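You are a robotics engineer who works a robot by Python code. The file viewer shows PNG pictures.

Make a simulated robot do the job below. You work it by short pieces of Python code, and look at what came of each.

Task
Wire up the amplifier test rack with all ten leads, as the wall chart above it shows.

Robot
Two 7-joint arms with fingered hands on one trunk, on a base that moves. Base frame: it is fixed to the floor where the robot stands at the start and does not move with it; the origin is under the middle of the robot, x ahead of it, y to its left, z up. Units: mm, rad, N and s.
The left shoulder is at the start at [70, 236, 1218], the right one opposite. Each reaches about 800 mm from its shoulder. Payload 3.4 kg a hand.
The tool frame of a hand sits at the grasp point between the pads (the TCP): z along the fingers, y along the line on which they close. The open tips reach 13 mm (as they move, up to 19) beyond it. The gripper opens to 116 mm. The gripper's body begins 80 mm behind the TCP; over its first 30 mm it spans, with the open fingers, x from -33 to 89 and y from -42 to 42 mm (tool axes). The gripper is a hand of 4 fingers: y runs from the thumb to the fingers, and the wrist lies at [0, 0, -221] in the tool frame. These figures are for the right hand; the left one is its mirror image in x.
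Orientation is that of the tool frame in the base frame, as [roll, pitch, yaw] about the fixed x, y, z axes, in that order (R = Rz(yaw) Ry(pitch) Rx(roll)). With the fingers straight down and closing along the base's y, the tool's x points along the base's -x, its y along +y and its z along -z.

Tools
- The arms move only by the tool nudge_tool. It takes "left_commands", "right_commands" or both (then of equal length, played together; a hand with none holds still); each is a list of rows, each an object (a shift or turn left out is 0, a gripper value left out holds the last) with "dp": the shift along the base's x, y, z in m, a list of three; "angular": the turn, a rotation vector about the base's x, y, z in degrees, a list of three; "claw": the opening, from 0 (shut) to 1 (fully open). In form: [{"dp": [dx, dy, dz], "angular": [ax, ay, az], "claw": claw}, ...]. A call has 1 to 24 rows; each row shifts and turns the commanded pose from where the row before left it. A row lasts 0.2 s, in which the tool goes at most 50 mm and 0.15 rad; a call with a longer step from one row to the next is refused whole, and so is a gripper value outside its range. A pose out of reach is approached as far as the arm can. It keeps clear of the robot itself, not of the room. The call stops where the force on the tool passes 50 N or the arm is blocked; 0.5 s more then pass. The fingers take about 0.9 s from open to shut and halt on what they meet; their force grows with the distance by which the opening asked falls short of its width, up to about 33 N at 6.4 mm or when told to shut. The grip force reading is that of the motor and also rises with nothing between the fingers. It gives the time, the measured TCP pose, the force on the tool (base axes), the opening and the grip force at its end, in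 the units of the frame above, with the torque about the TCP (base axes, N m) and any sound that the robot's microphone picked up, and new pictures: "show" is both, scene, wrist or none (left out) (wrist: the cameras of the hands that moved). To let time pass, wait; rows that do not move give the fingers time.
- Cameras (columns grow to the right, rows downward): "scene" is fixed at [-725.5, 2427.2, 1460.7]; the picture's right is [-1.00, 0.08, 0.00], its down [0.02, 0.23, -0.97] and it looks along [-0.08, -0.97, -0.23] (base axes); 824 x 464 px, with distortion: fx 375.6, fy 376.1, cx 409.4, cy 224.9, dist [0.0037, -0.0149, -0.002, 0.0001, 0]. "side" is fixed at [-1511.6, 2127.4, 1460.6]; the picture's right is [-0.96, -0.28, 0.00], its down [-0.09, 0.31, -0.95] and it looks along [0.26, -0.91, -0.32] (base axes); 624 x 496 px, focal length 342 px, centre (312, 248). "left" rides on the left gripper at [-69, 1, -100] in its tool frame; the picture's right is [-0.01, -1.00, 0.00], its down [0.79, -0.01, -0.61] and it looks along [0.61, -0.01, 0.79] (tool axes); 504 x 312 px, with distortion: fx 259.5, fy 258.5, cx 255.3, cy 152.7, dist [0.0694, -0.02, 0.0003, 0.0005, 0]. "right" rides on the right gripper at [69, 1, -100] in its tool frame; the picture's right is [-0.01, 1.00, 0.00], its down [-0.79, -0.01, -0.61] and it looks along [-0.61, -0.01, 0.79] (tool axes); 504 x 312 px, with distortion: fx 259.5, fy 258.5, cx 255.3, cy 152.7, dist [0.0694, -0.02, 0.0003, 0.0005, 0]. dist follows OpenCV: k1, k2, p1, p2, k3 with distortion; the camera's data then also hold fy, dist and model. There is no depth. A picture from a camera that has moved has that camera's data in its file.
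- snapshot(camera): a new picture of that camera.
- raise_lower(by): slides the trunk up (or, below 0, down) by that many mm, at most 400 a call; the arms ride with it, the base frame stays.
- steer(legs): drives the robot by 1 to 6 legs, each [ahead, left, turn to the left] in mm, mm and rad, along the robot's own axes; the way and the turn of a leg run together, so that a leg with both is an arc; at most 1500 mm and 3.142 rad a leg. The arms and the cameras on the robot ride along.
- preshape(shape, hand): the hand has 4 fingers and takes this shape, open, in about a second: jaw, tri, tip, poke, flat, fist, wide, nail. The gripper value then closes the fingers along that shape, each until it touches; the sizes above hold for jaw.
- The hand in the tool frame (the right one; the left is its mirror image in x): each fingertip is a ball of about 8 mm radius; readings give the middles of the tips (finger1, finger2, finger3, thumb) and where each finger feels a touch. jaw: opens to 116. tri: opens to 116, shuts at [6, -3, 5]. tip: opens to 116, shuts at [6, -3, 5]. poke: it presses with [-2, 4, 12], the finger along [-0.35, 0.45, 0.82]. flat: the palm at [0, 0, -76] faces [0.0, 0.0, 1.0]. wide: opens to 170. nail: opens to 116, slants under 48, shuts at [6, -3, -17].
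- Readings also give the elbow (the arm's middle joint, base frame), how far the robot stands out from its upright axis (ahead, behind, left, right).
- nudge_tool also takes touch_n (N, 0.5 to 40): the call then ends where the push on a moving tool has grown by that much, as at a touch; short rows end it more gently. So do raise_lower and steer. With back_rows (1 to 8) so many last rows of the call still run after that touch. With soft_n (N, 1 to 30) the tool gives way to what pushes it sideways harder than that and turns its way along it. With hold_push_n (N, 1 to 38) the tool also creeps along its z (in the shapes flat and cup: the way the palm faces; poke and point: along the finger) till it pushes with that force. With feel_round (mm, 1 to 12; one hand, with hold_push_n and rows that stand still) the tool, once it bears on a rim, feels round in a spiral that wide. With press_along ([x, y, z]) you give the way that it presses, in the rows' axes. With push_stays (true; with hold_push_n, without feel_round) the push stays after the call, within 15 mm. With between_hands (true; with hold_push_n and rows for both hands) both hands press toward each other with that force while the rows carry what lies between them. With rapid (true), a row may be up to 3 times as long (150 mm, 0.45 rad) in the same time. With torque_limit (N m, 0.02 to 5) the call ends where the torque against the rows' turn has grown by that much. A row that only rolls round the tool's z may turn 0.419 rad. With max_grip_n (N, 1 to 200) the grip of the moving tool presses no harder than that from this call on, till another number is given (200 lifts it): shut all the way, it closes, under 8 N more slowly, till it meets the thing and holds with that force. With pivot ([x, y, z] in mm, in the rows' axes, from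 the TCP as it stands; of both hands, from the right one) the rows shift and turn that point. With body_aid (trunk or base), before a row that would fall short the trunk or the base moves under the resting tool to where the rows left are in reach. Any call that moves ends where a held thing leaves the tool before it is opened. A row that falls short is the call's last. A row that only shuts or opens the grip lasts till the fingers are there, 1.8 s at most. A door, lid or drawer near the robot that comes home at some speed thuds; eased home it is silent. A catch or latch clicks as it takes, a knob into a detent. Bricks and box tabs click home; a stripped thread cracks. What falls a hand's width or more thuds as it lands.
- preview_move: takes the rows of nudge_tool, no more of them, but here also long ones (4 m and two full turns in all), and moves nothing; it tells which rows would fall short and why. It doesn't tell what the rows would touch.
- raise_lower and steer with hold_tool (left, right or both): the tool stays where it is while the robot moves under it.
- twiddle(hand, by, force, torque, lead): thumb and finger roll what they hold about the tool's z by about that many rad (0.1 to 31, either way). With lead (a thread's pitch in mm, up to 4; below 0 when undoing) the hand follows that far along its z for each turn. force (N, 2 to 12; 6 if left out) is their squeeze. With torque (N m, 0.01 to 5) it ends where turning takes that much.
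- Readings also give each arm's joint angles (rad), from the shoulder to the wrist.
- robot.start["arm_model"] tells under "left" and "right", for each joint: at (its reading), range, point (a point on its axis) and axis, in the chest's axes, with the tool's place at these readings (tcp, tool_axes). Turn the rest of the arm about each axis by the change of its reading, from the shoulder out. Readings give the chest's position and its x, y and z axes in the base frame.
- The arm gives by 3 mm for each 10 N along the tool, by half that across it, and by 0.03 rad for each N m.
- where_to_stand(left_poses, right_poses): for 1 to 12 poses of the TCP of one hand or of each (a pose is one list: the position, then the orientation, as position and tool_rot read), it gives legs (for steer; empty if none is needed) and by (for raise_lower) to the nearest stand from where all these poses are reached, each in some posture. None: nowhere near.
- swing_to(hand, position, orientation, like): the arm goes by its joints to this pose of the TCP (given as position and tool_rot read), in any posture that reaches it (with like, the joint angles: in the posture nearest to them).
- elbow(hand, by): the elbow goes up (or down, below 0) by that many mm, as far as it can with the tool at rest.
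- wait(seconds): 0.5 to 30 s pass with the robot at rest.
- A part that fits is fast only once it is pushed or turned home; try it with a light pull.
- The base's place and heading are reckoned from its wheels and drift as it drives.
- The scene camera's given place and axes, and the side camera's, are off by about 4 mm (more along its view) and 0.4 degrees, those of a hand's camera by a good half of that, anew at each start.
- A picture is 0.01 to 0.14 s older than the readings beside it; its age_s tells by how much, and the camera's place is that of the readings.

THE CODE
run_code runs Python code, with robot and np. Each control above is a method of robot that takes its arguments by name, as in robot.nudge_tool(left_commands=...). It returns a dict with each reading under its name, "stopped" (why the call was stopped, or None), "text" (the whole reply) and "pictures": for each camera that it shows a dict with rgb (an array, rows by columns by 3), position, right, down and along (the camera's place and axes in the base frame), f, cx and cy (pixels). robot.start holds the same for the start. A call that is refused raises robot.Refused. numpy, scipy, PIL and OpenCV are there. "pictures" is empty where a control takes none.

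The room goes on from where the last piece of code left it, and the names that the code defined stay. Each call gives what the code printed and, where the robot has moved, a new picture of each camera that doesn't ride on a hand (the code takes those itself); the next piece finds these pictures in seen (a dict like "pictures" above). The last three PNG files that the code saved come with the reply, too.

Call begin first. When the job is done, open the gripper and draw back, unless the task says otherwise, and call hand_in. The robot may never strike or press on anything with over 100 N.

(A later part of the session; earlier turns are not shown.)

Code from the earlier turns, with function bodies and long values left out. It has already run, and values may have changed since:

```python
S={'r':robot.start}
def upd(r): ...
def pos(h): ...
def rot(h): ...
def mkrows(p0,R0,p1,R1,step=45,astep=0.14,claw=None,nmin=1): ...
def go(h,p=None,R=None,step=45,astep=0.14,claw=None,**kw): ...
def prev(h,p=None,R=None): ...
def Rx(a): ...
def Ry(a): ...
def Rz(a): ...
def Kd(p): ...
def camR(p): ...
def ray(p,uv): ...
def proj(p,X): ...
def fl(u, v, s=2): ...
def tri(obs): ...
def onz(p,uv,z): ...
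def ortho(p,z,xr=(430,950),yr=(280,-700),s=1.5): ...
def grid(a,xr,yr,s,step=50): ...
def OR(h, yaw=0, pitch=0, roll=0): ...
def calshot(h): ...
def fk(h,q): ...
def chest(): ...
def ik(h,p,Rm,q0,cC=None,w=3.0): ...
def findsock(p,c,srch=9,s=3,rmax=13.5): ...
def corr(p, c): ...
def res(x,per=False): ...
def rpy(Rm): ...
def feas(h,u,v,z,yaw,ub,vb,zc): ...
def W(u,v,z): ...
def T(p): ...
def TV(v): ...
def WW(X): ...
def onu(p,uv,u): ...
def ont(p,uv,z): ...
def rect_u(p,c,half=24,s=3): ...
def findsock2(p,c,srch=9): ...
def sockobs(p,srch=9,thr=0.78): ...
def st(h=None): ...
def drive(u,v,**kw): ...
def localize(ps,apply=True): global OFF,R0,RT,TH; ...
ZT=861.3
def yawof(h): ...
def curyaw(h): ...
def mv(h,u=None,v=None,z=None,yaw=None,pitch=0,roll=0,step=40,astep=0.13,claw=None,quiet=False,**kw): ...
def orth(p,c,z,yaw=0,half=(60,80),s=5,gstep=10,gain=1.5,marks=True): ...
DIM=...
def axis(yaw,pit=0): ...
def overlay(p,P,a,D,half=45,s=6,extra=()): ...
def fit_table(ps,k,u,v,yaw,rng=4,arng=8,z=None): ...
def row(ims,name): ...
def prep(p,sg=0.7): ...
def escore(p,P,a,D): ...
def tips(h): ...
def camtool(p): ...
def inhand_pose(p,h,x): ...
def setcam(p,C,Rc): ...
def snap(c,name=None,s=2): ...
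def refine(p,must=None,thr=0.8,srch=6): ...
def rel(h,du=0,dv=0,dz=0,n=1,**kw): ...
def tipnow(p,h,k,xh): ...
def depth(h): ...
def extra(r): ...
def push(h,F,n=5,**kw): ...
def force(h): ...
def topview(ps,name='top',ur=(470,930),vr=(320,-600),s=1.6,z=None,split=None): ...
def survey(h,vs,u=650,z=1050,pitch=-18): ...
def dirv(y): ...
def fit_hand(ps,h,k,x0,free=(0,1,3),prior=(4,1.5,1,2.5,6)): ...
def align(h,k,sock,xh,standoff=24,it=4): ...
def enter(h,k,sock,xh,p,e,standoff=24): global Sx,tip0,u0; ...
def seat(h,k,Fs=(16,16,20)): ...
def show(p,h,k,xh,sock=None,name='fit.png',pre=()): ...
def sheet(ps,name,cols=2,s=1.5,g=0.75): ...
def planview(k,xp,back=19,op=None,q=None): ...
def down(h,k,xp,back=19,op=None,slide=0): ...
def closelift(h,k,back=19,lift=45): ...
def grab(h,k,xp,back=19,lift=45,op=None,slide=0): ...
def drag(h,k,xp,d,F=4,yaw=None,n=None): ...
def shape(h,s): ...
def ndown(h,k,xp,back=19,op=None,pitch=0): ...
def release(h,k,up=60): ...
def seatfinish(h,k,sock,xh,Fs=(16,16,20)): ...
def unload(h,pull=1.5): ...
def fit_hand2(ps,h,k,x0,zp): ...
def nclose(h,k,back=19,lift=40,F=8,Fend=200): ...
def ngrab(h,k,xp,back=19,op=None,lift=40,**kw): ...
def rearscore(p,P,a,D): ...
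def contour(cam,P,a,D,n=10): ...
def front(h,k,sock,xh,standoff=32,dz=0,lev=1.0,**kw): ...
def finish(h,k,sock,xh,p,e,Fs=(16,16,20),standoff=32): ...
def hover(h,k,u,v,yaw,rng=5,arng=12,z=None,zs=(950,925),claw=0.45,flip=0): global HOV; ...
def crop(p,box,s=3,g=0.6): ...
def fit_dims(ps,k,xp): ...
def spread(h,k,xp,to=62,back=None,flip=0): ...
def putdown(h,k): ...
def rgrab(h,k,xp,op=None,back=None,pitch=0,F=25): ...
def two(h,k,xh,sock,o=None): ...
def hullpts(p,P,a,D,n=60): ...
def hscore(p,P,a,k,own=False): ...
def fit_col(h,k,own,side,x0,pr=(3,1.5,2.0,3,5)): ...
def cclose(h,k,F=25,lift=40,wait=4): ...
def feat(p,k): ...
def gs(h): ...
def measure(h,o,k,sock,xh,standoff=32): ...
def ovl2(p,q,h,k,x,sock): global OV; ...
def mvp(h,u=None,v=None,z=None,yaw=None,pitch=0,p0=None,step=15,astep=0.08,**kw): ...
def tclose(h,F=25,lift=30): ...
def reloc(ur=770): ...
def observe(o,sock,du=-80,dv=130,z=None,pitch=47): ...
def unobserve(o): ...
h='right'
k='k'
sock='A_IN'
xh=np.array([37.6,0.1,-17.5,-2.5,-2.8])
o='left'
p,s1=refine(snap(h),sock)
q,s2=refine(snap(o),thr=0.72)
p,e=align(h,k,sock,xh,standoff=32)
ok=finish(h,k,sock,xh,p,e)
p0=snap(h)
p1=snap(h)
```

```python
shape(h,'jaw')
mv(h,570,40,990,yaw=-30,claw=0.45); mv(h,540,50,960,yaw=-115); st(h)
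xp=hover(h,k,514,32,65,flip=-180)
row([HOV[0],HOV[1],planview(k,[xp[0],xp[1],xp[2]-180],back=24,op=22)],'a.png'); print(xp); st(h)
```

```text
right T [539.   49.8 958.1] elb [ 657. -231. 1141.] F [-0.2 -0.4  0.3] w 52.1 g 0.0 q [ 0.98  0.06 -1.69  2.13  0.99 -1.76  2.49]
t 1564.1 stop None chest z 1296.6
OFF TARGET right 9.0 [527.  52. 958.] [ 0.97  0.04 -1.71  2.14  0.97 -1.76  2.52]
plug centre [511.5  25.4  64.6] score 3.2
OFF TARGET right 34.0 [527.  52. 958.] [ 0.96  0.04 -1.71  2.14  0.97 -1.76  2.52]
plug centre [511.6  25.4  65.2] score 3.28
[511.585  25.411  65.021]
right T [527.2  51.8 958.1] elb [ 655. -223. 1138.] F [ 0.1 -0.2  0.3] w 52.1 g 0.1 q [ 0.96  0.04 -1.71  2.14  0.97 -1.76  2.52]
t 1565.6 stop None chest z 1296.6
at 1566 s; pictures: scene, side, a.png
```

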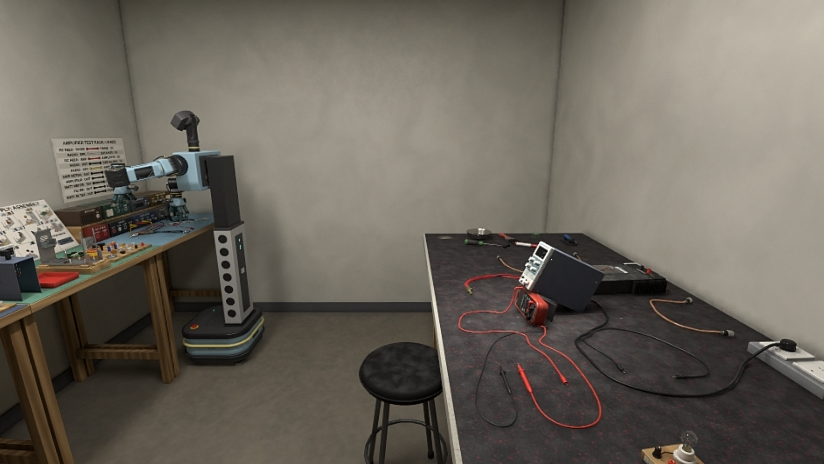

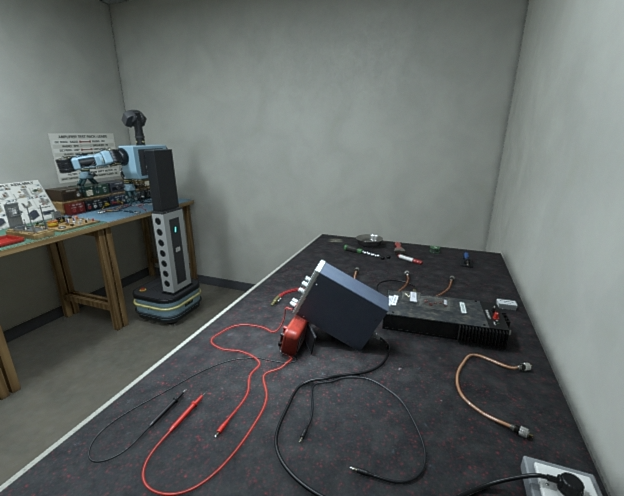

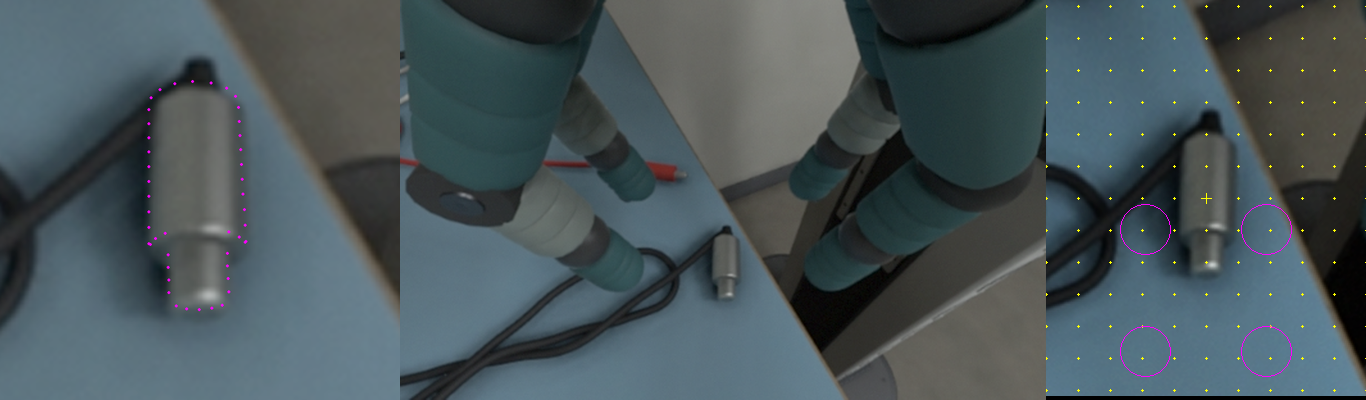

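```python
mv(h,620,20,1010,yaw=-60); mv(h,720,-150,1050,yaw=0)
drive(285,-6); a,b=reloc(); mv('left',700,250,1060,yaw=0)
mv(h,600,20,1000,yaw=-60,claw=0.45); mv(h,540,50,960,yaw=-115); st(h)
xp=hover(h,k,511.6,25.4,65,flip=-180)
row([HOV[0],HOV[1],planview(k,[xp[0],xp[1],xp[2]-180],back=24,op=22)],'a.png'); print(xp); st(h)
```

```text
base [284.7  -6.6] -0.072 None [414.0, 263.0, 550.0, 498.0]
loc [-0.23  -0.601  0.133 -0.001] [1, 6] cost 0.9
right T [539.1  51.  958.6] elb [ 587. -251. 1142.] F [-0.8 -0.4  0.6] w 51.4 g 0.1 q [ 0.99  0.13 -1.56  2.01  1.01 -1.75  2.26]
t 1580.9 stop None chest z 1293.1
plug centre [510.8  25.3  64. ] score 3.05
plug centre [511.9  25.8  63.7] score 2.85
[511.513  25.649  63.8  ]
right T [520.7  47.5 924.1] elb [ 579. -252. 1127.] F [-0.6 -0.4  0.5] w 51.4 g 0.1 q [ 0.92  0.14 -1.64  2.    0.92 -1.7   2.3 ]
t 1583.0 stop None chest z 1293.1
at 1583 s; pictures: scene, side, a.png
```

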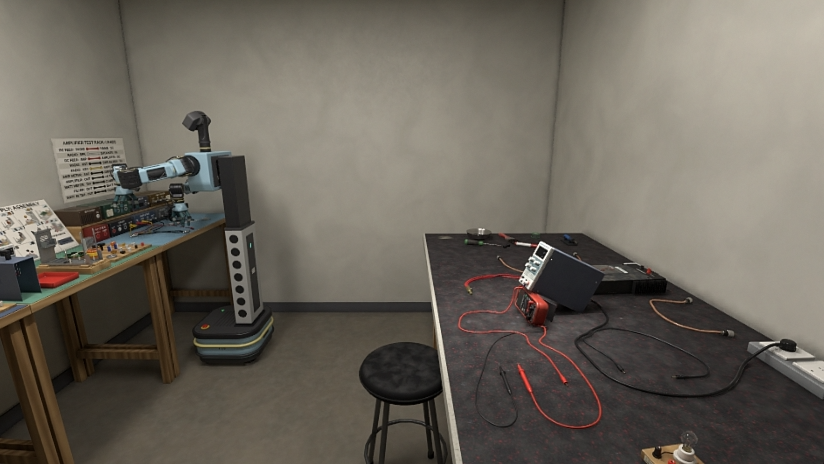

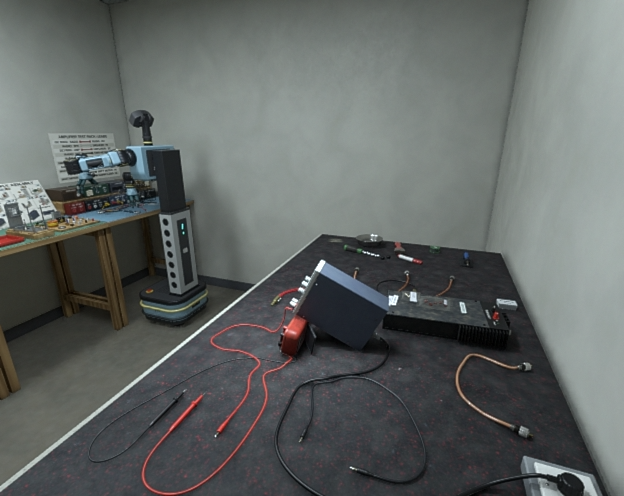

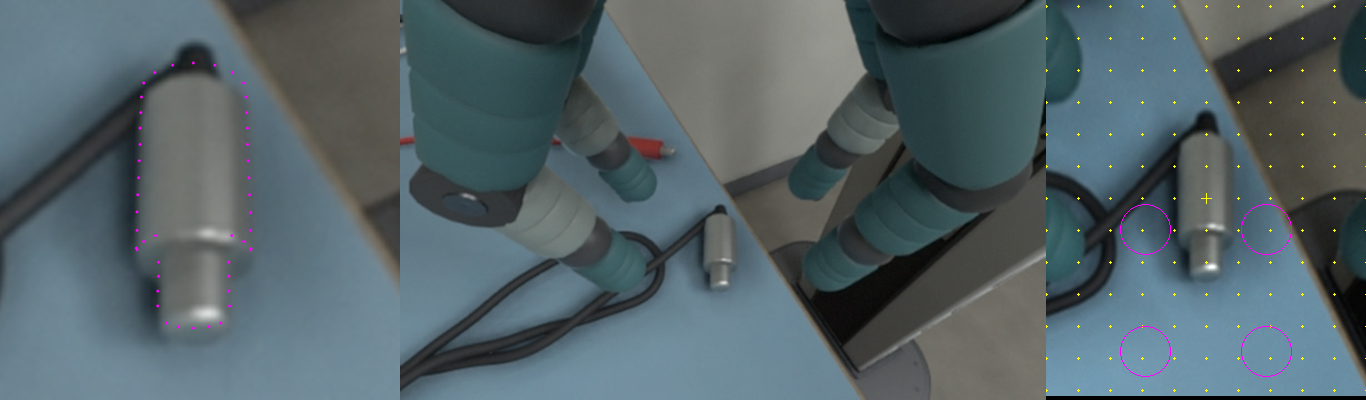

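```python
def slide_grab(h,k,xp,flip,back=24.5,op=22,F=7):
    shape(h,'jaw')
    r=down(h,k,[xp[0],xp[1],xp[2]+flip],back=back,op=op); p0=snap(h)
    if T(pos(h))[2]>877: sheet([p0],'a.png'); raise Exception('fingers stand high')
    upd(robot.nudge_tool(**{h+'_commands':[{'claw':0}]+[{'dp':[0,0,0]}]*3},max_grip_n=F)); gs(h)
    rel(h,dz=2.5); return p0
def slide_to(h,c,yaw,z=None,**kw):
    t=np.array(c)-dirv(yaw)*19
    return mv(h,t[0],t[1],z,yaw=yaw,step=8,astep=0.06,touch_n=4,**kw)
def slide_off(h,k):
    rel(h,dz=874.5-T(pos(h))[2],n=2,touch_n=3)
    upd(robot.nudge_tool(**{h+'_commands':[{'claw':(2*DIM[k]['R']+8)/116}]+[{'dp':[0,0,0]}]*2},max_grip_n=200)); rel(h,dz=60,n=4)
p0=slide_grab(h,k,xp,-180)
slide_to(h,(530,80),-105); p1=snap(h)
slide_to(h,(575,150),-75); gs(h)
slide_to(h,(575,178),-65); p2=snap(h); gs(h)
sheet([p0,p1,p2],'a.png',cols=3,s=1)
```

```text
down: err [-0.1 -1.5] z 876.6 touch
g 7.2 w 2.7 [[6.8, 4.3], [13.8, 4.9], [-13.2, 3.7], [-3.6, 4.3]] [None, [-18.1, 8.1, 6.2], [-18.3, -7.2, 4.7], None] []
STOPPED stopped in row 4 (right hand): the force on the tool changed by as much as was asked; the commanded pose now lies on the row's line, as far along as the tool got
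OFF TARGET right 29.9 [528.  69. 880.] [ 0.89  0.07 -1.7   1.82  0.87 -1.59  2.18]
g 6.6 w 0.3 [[6.8, 4.3], [5.8, 2.4], [-5.4, 3.3], [-3.6, 4.3]] None []
OFF TARGET right 18.3 [569. 177. 879.] [ 1.   -0.33 -1.72  1.25  1.03 -1.45  1.34]
g 7.2 w 0.3 [[6.8, 4.3], [5.8, 2.4], [-5.4, 3.3], [-3.6, 4.3]] None []
at 1599 s; pictures: scene, side, a.png
```

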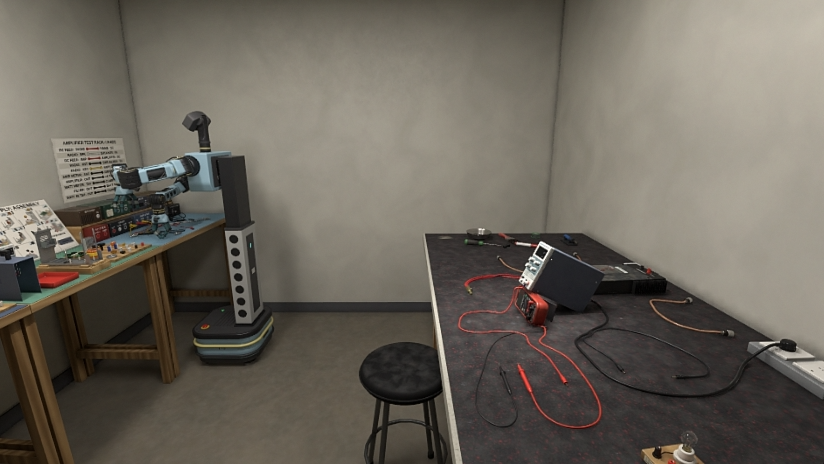

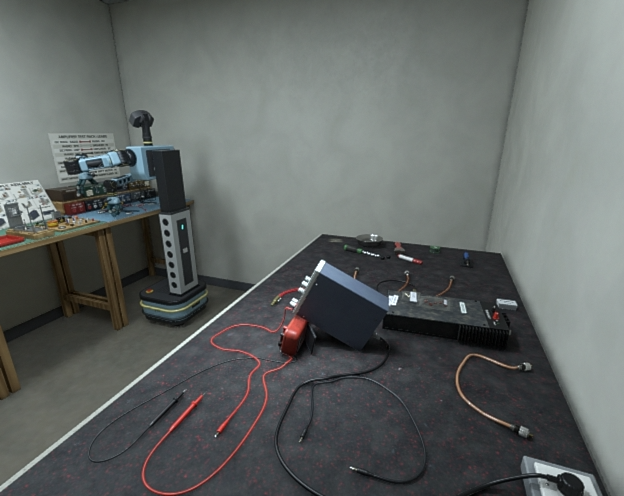

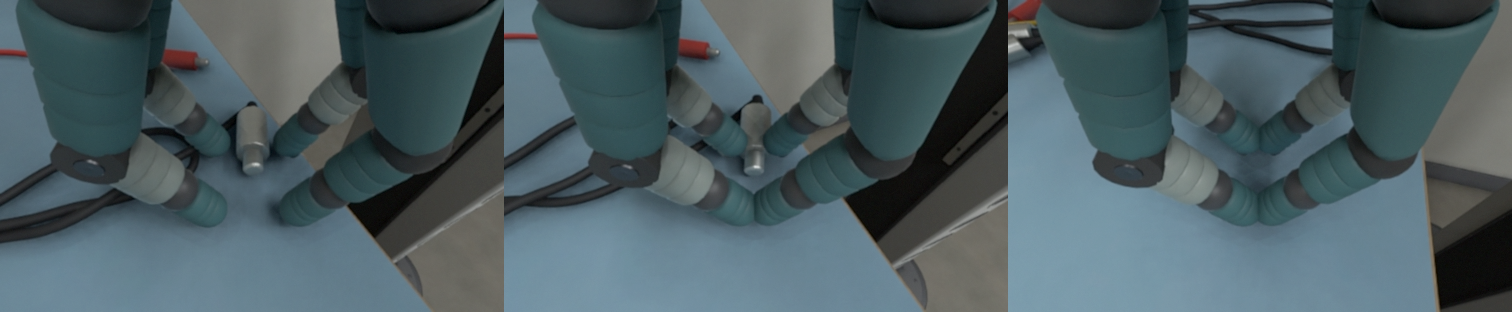

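```python
upd(robot.nudge_tool(right_commands=[{'claw':0.45}],max_grip_n=200)); rel(h,dz=70,n=4)
mv(h,545,80,965,yaw=-110,claw=0.7); p1=snap(h)
row([orth(p1,(540,50),ZT+6,0,half=(70,70),s=4.5,gain=1.4),crop(p1,(0,0,504,312),1.5,0.75)],'a.png')
```

```text
at 1603 s; pictures: scene, side, a.png
```

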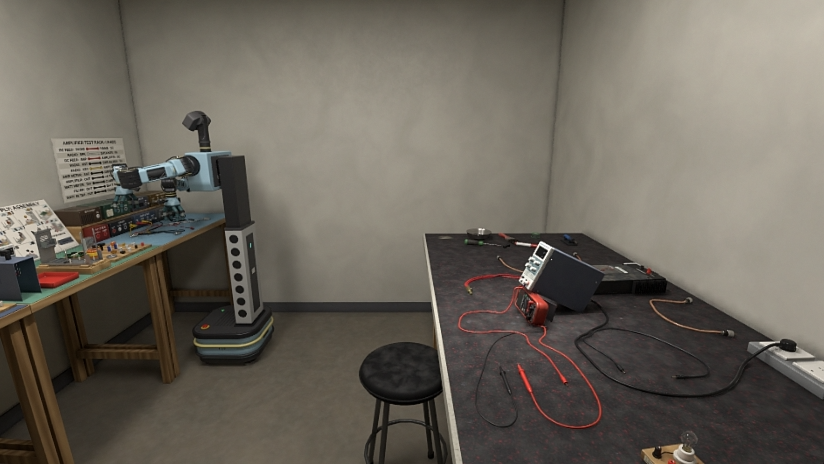

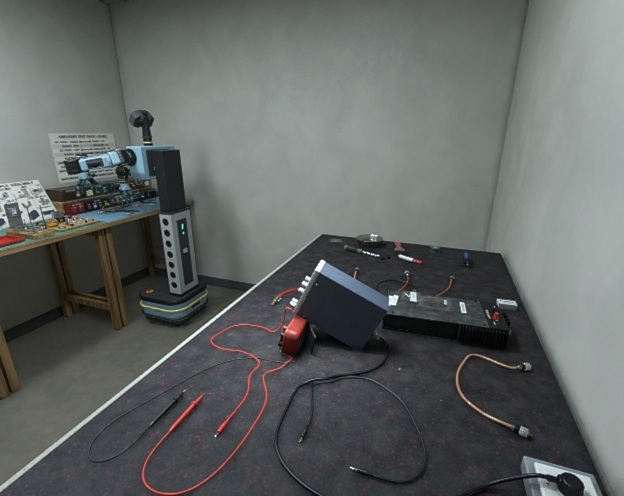

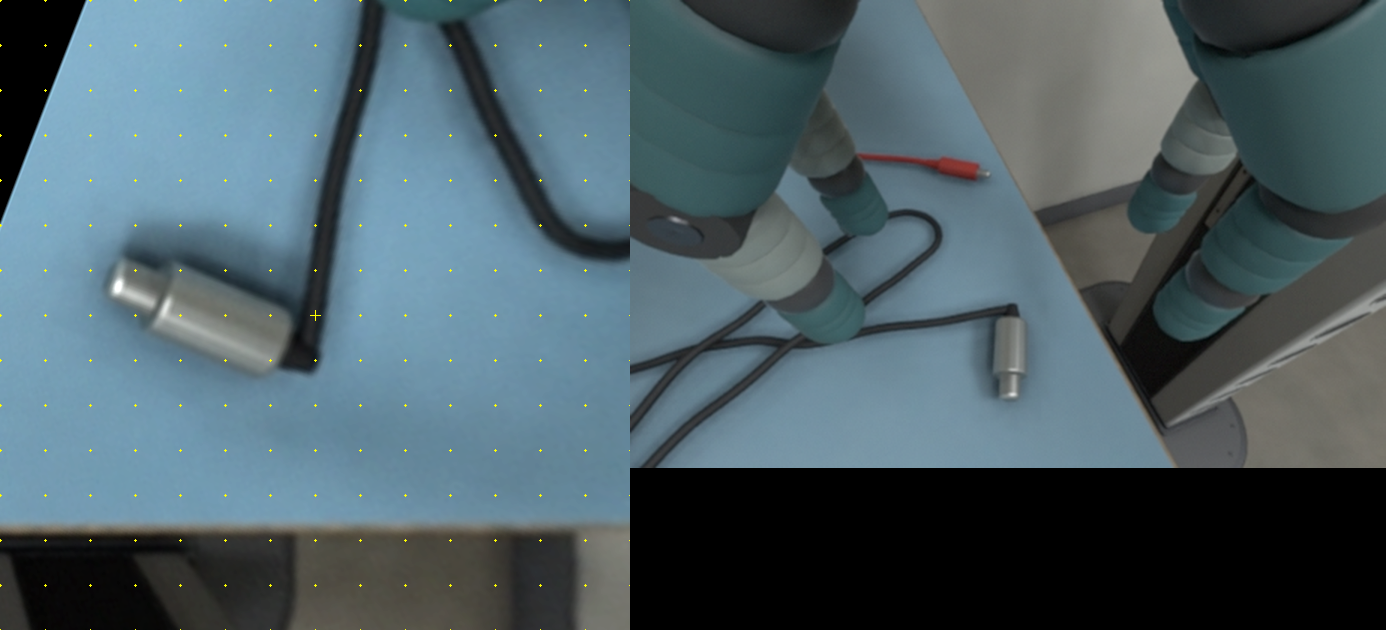

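```python
mv(h,540,50,965,yaw=66,claw=0.45)
xp=hover(h,k,539,71,66)
row([HOV[0],HOV[1],planview(k,xp,back=18,op=24)],'a.png'); print(xp); st(h)
```

```text
plug centre [540.1  77.1  67.4] score 2.97
plug centre [539.7  76.7  68.2] score 2.82
[539.835  76.845  67.898]
right T [530.7  54.1 925.2] elb [ 622. -227. 1216.] F [-0.4 -0.   0.6] w 52.2 g 0.0 q [ 1.32  0.05 -1.88  1.95  1.21 -1.37 -0.77]
t 1610.8 stop None chest z 1294.7
at 1611 s; pictures: scene, side, a.png
```

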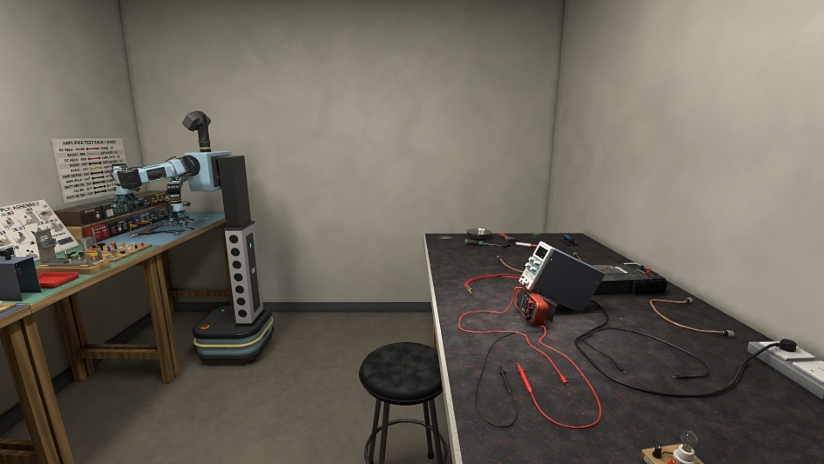

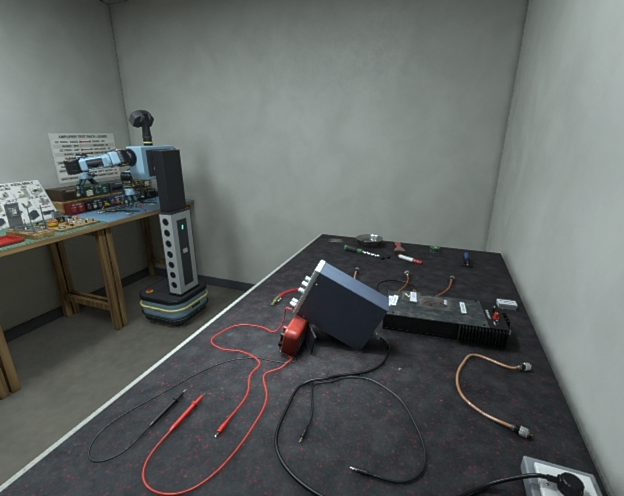

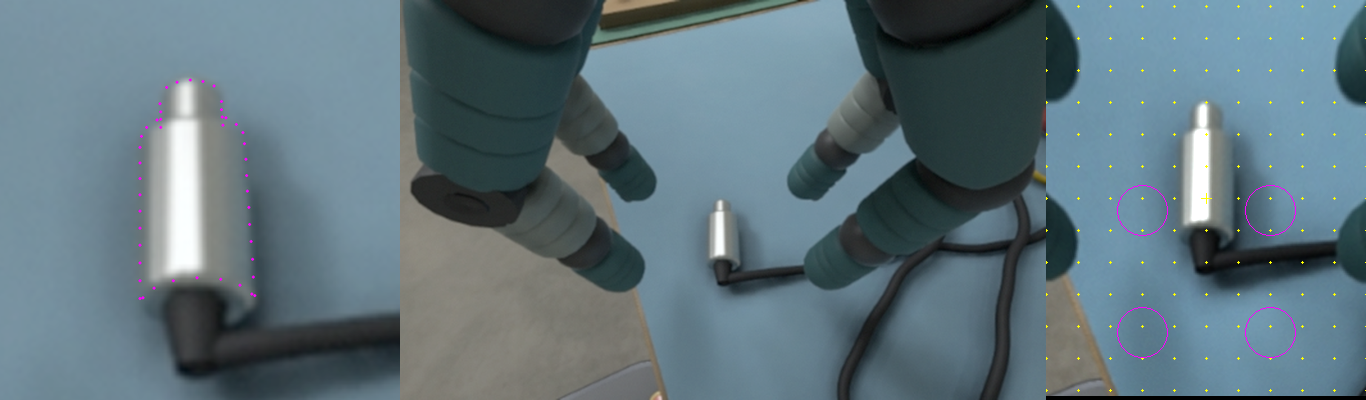

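```python
xh,q=ngrab(h,k,xp,back=19,op=24); gs(h); p0=snap(h)
mvp(h,590,-20,910,yaw=40,touch_n=4); p1=snap(h)
mvp(h,680,-80,950,yaw=5,touch_n=4); gs(h); p2=snap(h)
drive(359,-6,hold_tool='right'); gs(h)
mv('left',770,130,1040,yaw=0,pitch=15,claw=0.9); b=snap('left'); localize([b])
mv('left',680,150,1060,yaw=-20,pitch=-10); p3=snap('left')
sheet([p0,p1,p2,p3],'a.png')
```

```text
ndown: err [ 0.  -0.1] z 853.1 touch
tips [[19.0, 20.3, -16.7], [-19.4, 20.0, -17.7], [-19.5, -20.3, -17.2], [18.9, -20.4, -16.3]] [('right_touch', [None, [-20.1, 18.0, -7.7], None, [15.9, -18.3, -7.5]])]
tips [[18.3, 6.5, -19.3], [-18.8, 13.5, -18.1], [-19.3, -14.6, -17.7], [18.8, -5.4, -18.7]] [('right_touch', [None, [-18.9, 7.6, -16.7], [-18.9, -9.2, -15.4], None])]
tips [[18.5, 4.4, -19.9], [-19.6, 11.5, -19.2], [-19.3, -12.7, -18.8], [19.5, -4.1, -19.9]] [('right_touch', [None, [-18.9, 6.7, -19.3], [-17.9, -9.3, -19.4], None])]
in hand [ 38.8   0.4 -18.3   1.7  -0.2] score 6.47
g 32.9 w 3.0 [[4.4, -19.9], [11.5, -19.2], [-12.7, -18.8], [-4.1, -19.9]] [None, [-18.9, 6.7, -19.3], [-17.9, -9.3, -19.4], None] []
g 33.8 w 3.0 [[4.4, -19.9], [11.5, -19.2], [-12.7, -18.8], [-4.1, -19.9]] [None, [-19.8, 7.1, -18.3], [-17.6, -8.3, -18.8], None] []
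base [364.4  -8.7] -0.069 None [459.0, 263.0, 547.0, 438.0]
g 33.1 w 3.0 [[4.4, -19.9], [11.5, -19.2], [-12.7, -18.8], [-4.1, -19.9]] [None, [-18.9, 6.6, -19.8], [-17.4, -7.7, -18.6], None] []
loc [-0.605 -0.754  0.037  0.001] [6] cost 0.3
at 1640 s; pictures: scene, side, a.png
```

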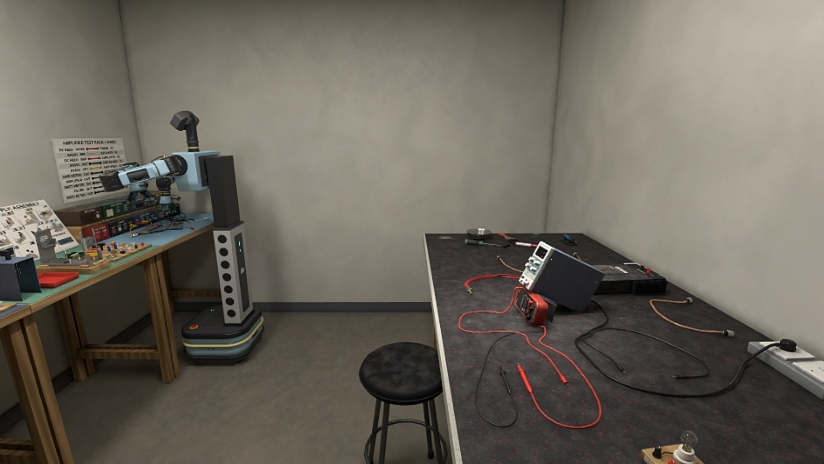

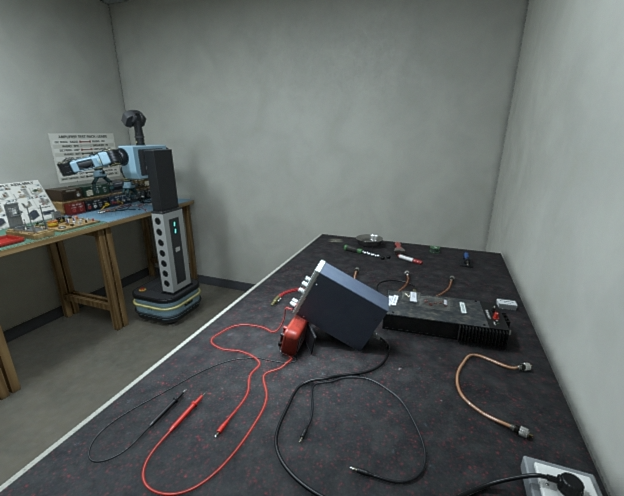

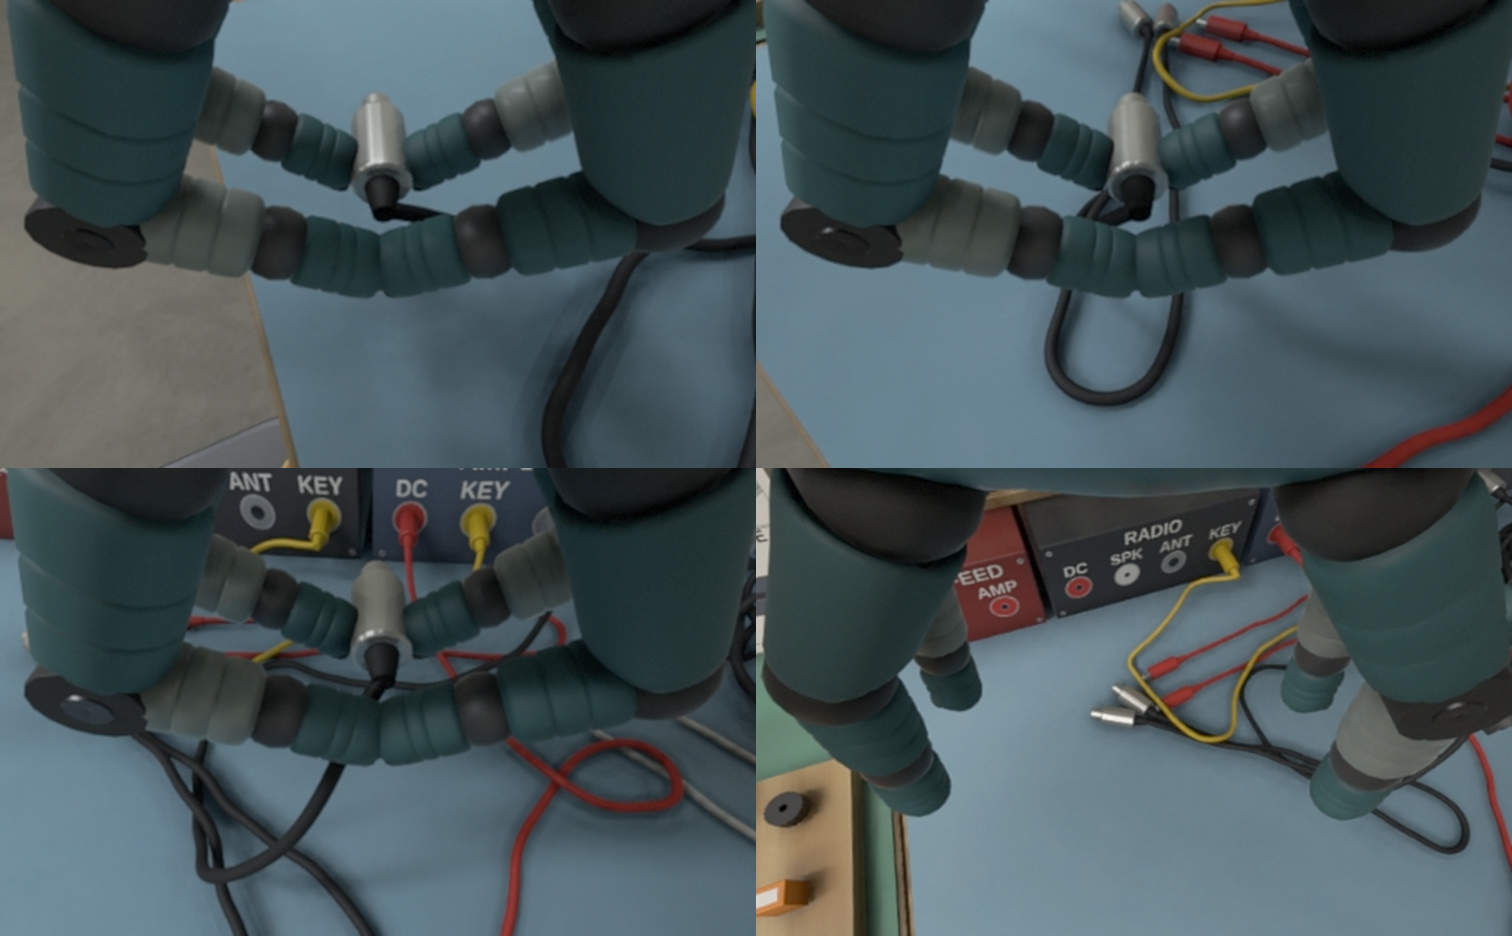

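```python
sock='S_ANT'
mv('left',720,230,1060,yaw=0)
mvp(h,830,-83,1000,yaw=0,touch_n=4); gs(h)
front(h,k,sock,xh,touch_n=3)
p,e=align(h,k,sock,xh,standoff=32)
o='left'; observe(o,sock,dv=140,du=-85,pitch=47)
p,s1=refine(snap(h),sock); q,s2=refine(snap(o),thr=0.72); print(s1,s2)
ovl2(p,q,h,k,xh,sock)
```

```text
g 33.3 w 3.0 [[4.4, -19.9], [11.5, -19.2], [-12.7, -18.8], [-4.1, -19.9]] [None, [-18.1, 7.0, -18.2], [-18.2, -7.8, -18.7], None] []
align [1.  0.9 0.9] axis [-0.3 -0.4] 3 | align [ 0.1 -0.3  0.3] axis [-0.3 -0.3] 3 | 
left T [ 878.2   56.6 1039.2] elb [ 623.  390. 1179.] F [-0.6  1.2  0.4] w 81.6 g 0.1 q [ 0.96  0.7  -1.02  1.54  1.76 -1.16 -2.57]
t 1661.3 stop None chest z 1294.5
['R_SPK', 'R_ANT', 'S_ANT'] ['S_ANT']
at 1661 s; pictures: scene, side, a.png
```

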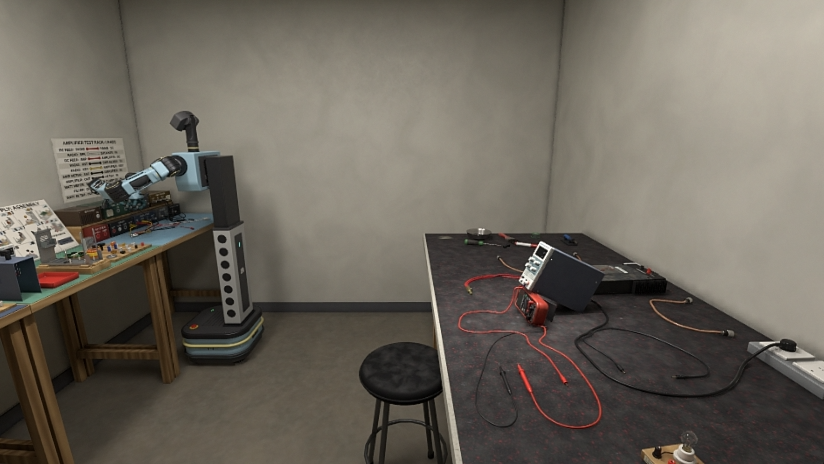

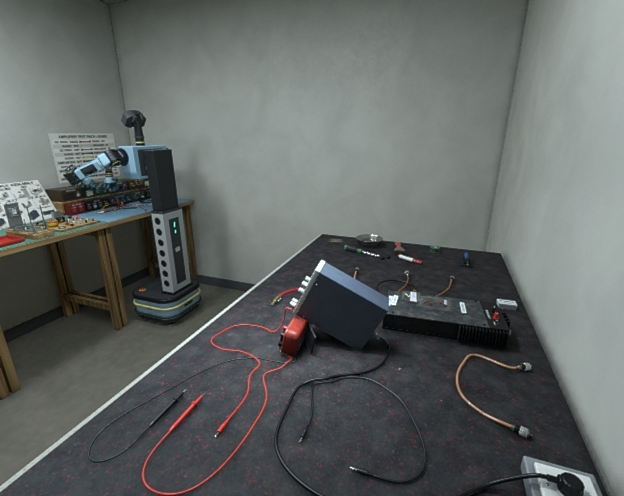

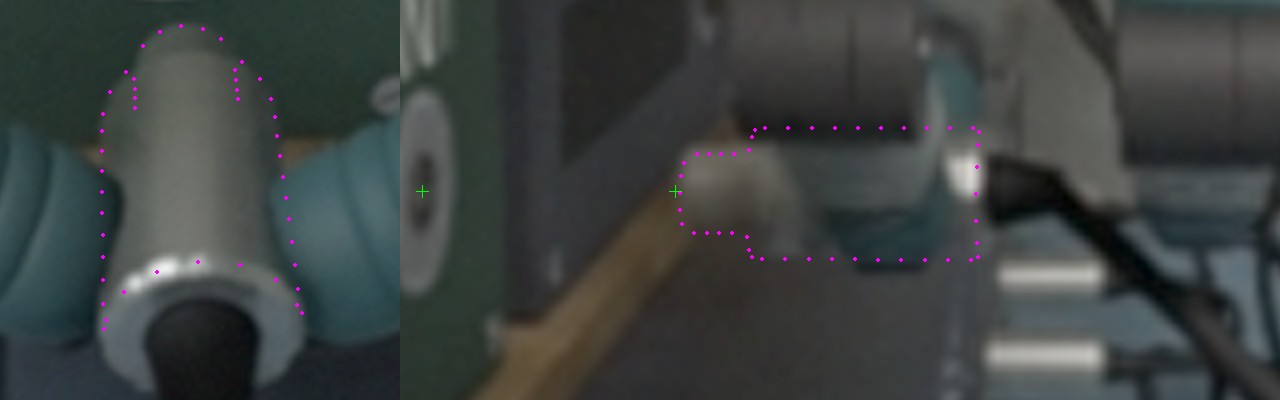

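```python
rel(o,du=-40,dv=30,dz=30,n=3); mv(o,720,230,1060,yaw=0)
p,e=align(h,k,sock,xh,standoff=32)
ok=finish(h,k,sock,xh,p,e)
if ok:
    mv(h,780,-200,1080,yaw=0); mv(h,730,-300,1060,yaw=0)
    pl=survey('left',[130,-30],z=1060,u=620); 
    topview(pl,ur=(470,930),vr=(320,-300),s=2.0)
```

```text
align [ 0.2 -0.1 -0. ] axis [-0.4 -0.2] 3 | align [-0.1  0.1  0.1] axis [-0.4 -0.2] 3 | 
first touch depth 4.5 True []
push 16 depth 13.9 F [-8.5 -0.1 -0.9] T [928.2 -82.3 977.6] ['heard: snap']
push 14 depth 14.0 F [-13.2  -0.8  -1.2] T [928.3 -82.4 977.4] []
pull [ 4.1 -0.7 -1.8] depth 13.2
push 8 depth 13.5 F [-6.7 -1.4 -1.7] T [927.7 -82.1 978.3] []
S_ANT done True
at 1697 s; pictures: scene, side, top.png
```

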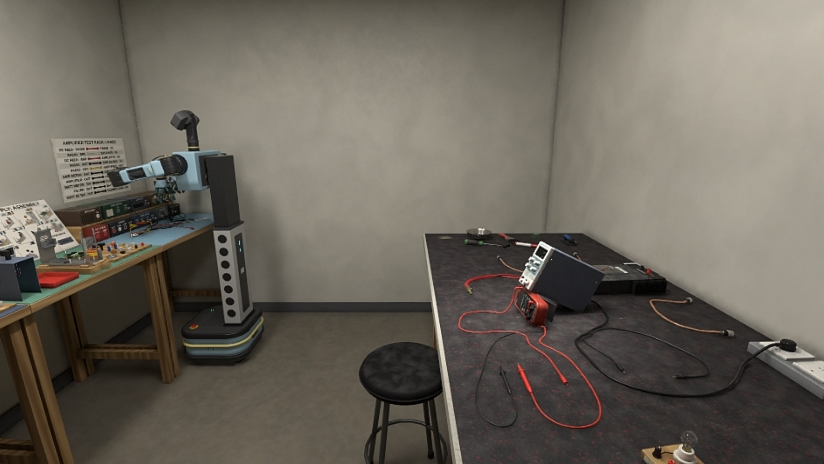

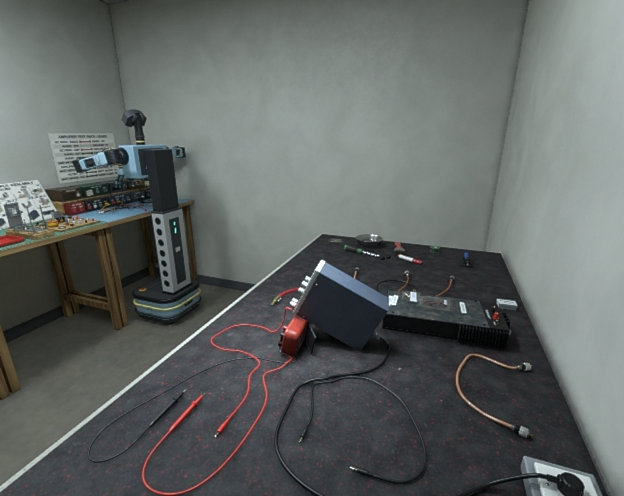

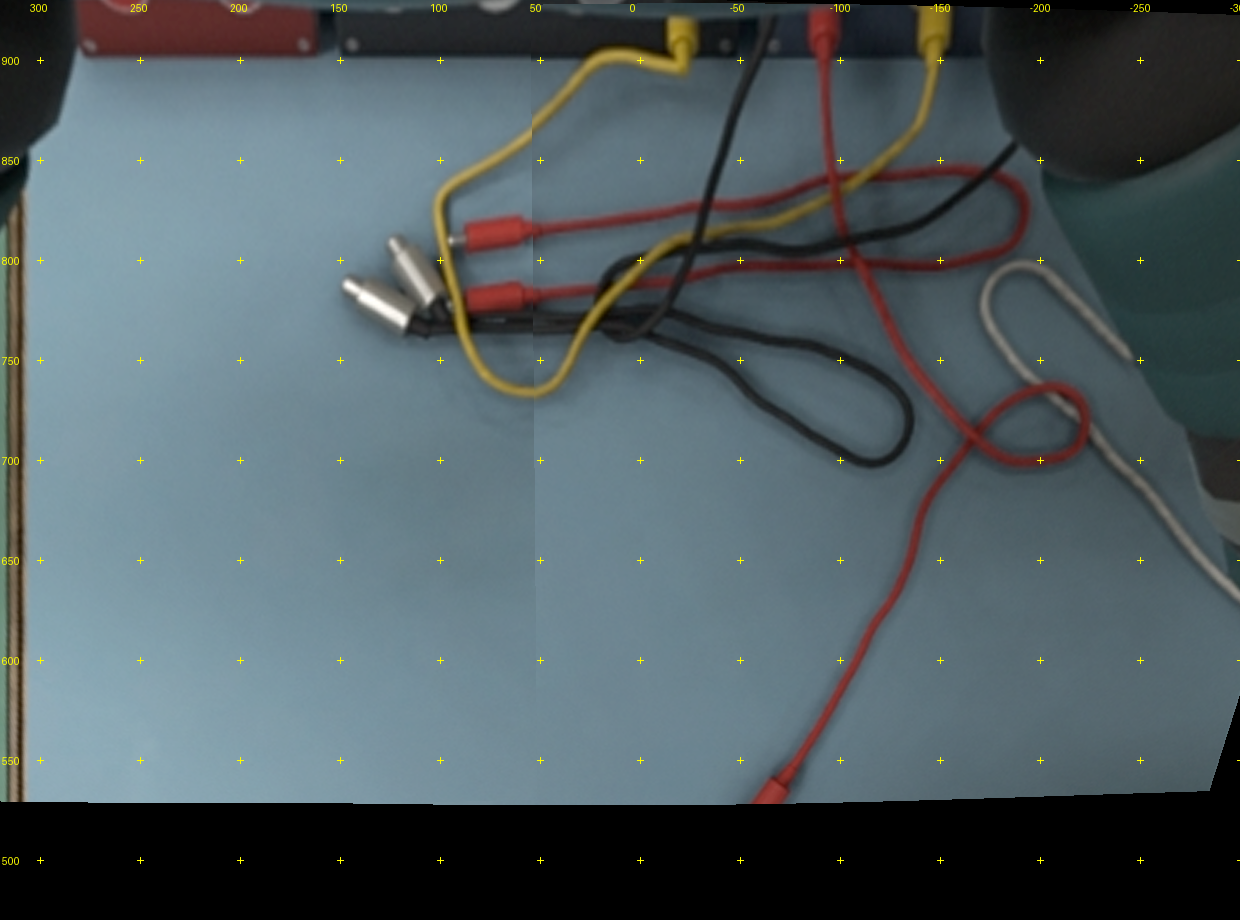

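```python
h='left'; k='k'; shape(h,'jaw')
mv(h,760,150,1020,yaw=-60,claw=0.45); mv(h,785,150,970,yaw=-117); st(h)
xp=hover(h,k,775,129,63,flip=-180,rng=6)
row([HOV[0],HOV[1],planview(k,[xp[0],xp[1],xp[2]-180],back=23,op=22)],'a.png'); print(xp); st(h)
```

```text
left T [784.8 150.5 969.1] elb [ 630.  413. 1238.] F [-0.5  0.2  0.1] w 51.9 g 0.0 q [ 1.29  0.82 -1.59  1.94  1.31 -1.43 -2.48]
t 1702.1 stop None chest z 1297.2
plug centre [773.6 124.8  60.2] score 3.08
plug centre [774.  124.1  58.9] score 2.84
[773.835 124.333  59.304]
left T [786.  144.8 926.2] elb [ 635.  400. 1225.] F [-0.5  0.7  0.1] w 51.9 g 0.0 q [ 1.25  0.76 -1.66  1.87  1.25 -1.35 -2.52]
t 1704.1 stop None chest z 1296.0
at 1704 s; pictures: scene, side, a.png
```

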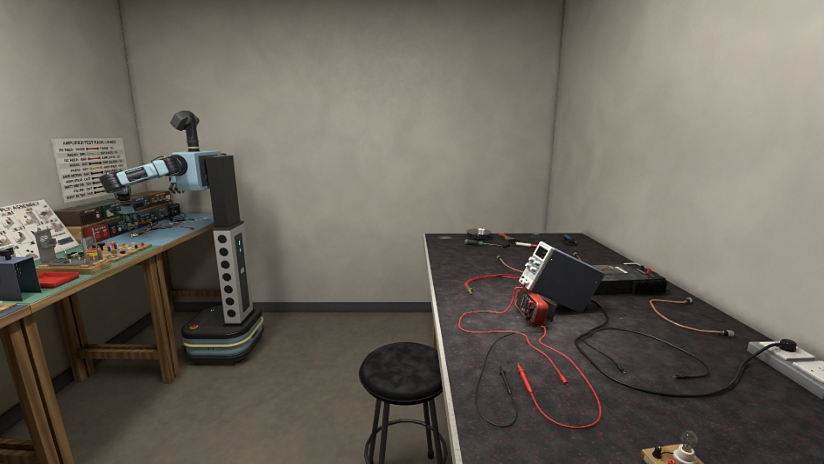

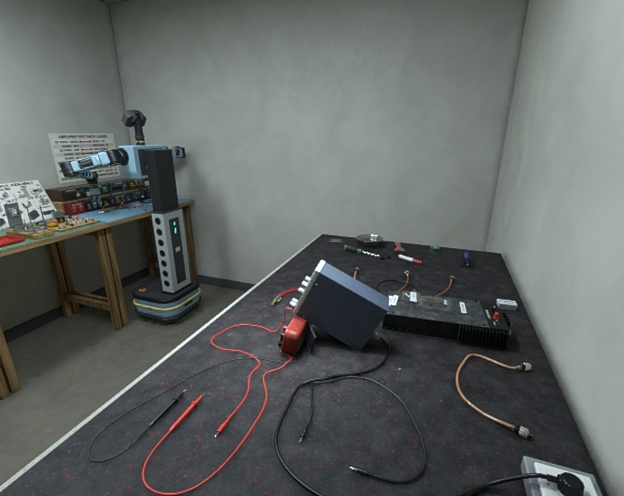

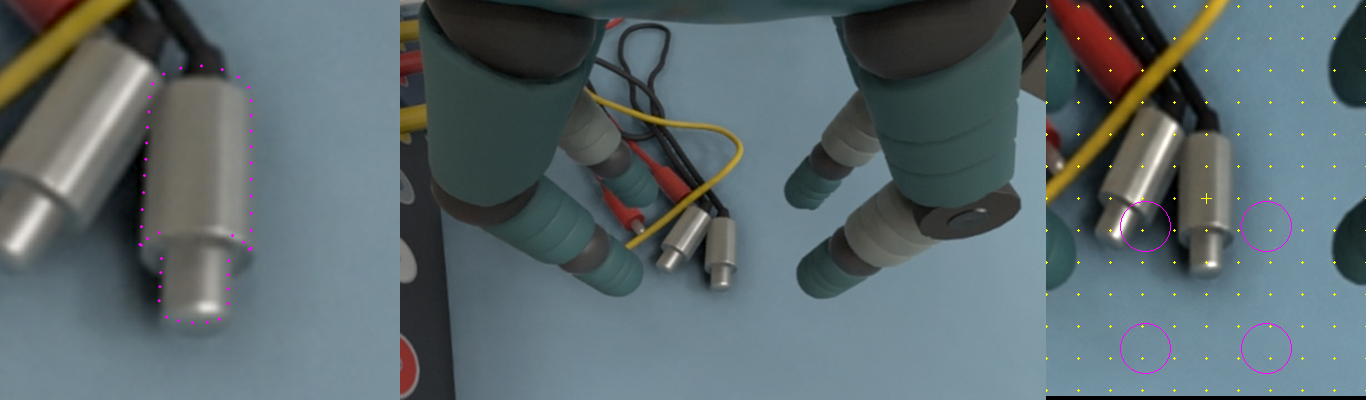

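```python
def slide_grab(h,k,xp,flip,back=24.5,op=22,F=7,slide=0):
    shape(h,'jaw')
    r=down(h,k,[xp[0],xp[1],xp[2]+flip],back=back,op=op,slide=slide); p0=snap(h)
    if T(pos(h))[2]>875.3: sheet([p0],'a.png'); raise Exception('fingers stand high')
    upd(robot.nudge_tool(**{h+'_commands':[{'claw':0}]+[{'dp':[0,0,0]}]*3},max_grip_n=F)); gs(h)
    rel(h,dz=2.5); return p0
p0=slide_grab(h,k,xp,-180,back=23.5,op=22,slide=26,F=8); p1=snap(h)
sheet([p0,p1],'a.png')
```

```text
down: err [-1.8 -0.5] z 872.9 touch
g 8.3 w 0.6 [[5.9, 4.1], [14.2, 3.6], [-13.0, 5.4], [-5.0, 3.8]] [None, [19.1, 8.9, 5.9], [18.7, -9.0, 7.1], None] []
at 1714 s; pictures: scene, side, a.png
```

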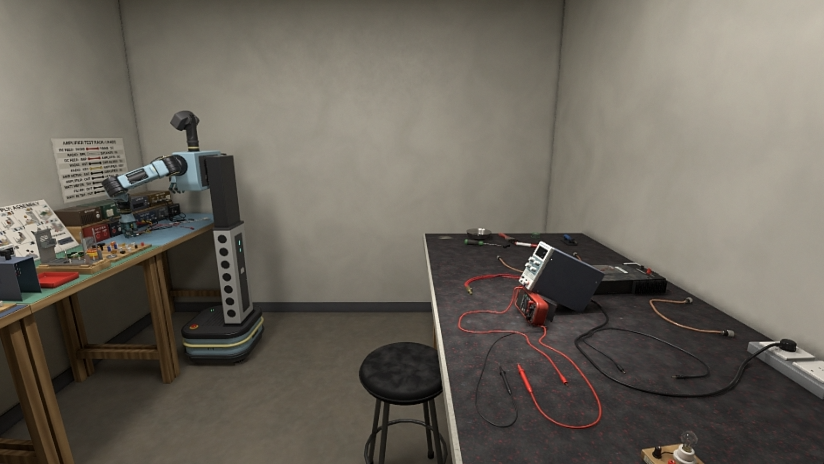

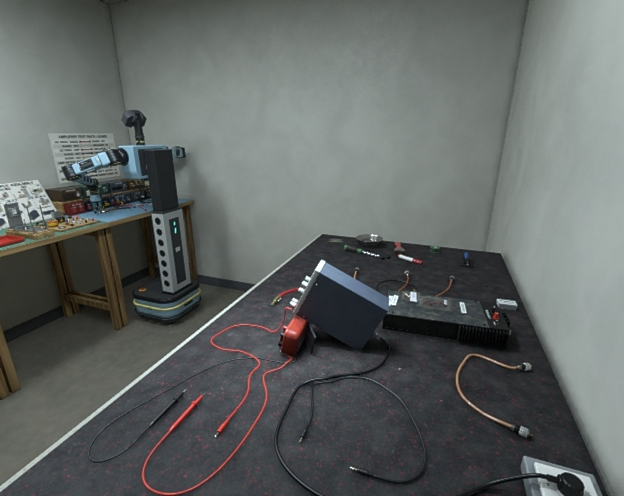

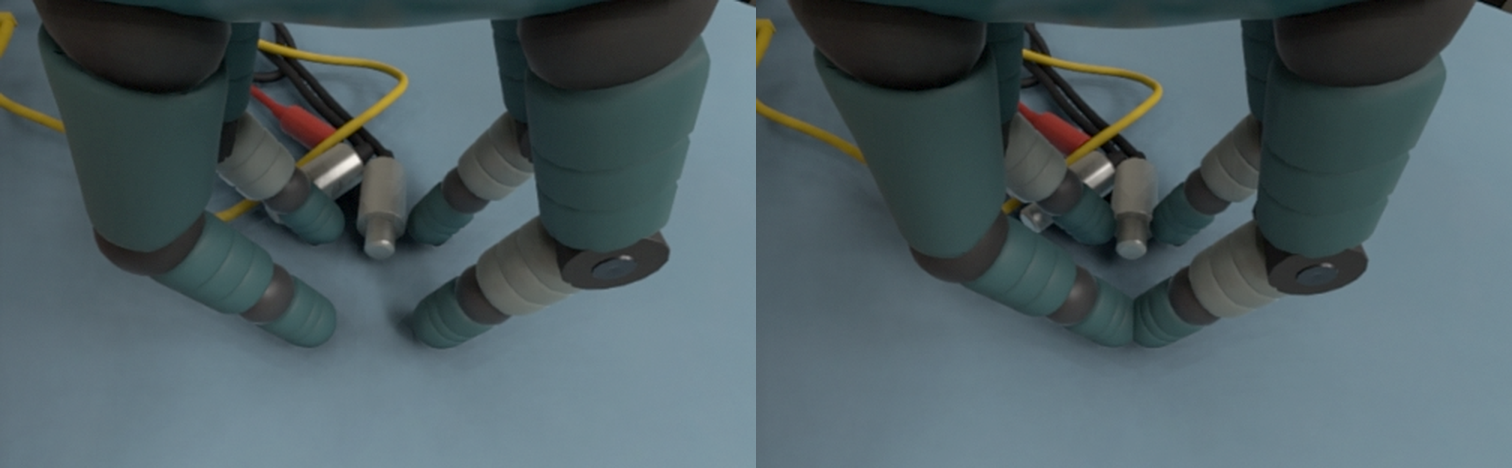

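```python
slide_to(h,(785,165),-110); gs(h)
slide_to(h,(765,230),-85); gs(h); p1=snap(h)
def held(h):
    tc=S['r'].get(h+'_touch'); return bool(tc) and tc[1] is not None and tc[2] is not None
if held(h):
    slide_to(h,(660,240),-60); gs(h)
    slide_to(h,(590,235),-45); gs(h)
p2=snap(h); st(h)
sheet([p1,p2],'a.png')
```

```text
g 8.0 w 1.2 [[5.9, 4.1], [14.2, 3.6], [-13.0, 5.4], [-5.0, 3.8]] [None, [19.5, 8.6, 3.8], [17.5, -7.0, 5.1], None] []
g 7.5 w 1.2 [[5.9, 4.1], [14.2, 3.6], [-13.0, 5.4], [-5.0, 3.8]] [None, [19.1, 8.0, 3.1], [17.6, -6.9, 5.5], None] []
g 8.1 w 1.2 [[5.9, 4.1], [14.2, 3.6], [-13.0, 5.4], [-5.0, 3.8]] [None, [18.2, 7.8, 5.4], [18.0, -7.0, 4.9], None] []
g 8.1 w 1.2 [[5.9, 4.1], [14.2, 3.6], [-13.0, 5.4], [-5.0, 3.8]] [None, [18.5, 8.5, 5.4], [18.1, -7.1, 5.9], None] []
left T [575.8 248.9 878.9] elb [ 478.  495. 1246.] F [ 0.1 -0.3  0. ] w 1.2 g 8.1 q [ 0.77  1.42 -1.72  2.48  0.7  -1.15 -1.1 ]
t 1728.1 stop None chest z 1296.6
at 1728 s; pictures: scene, side, a.png
```

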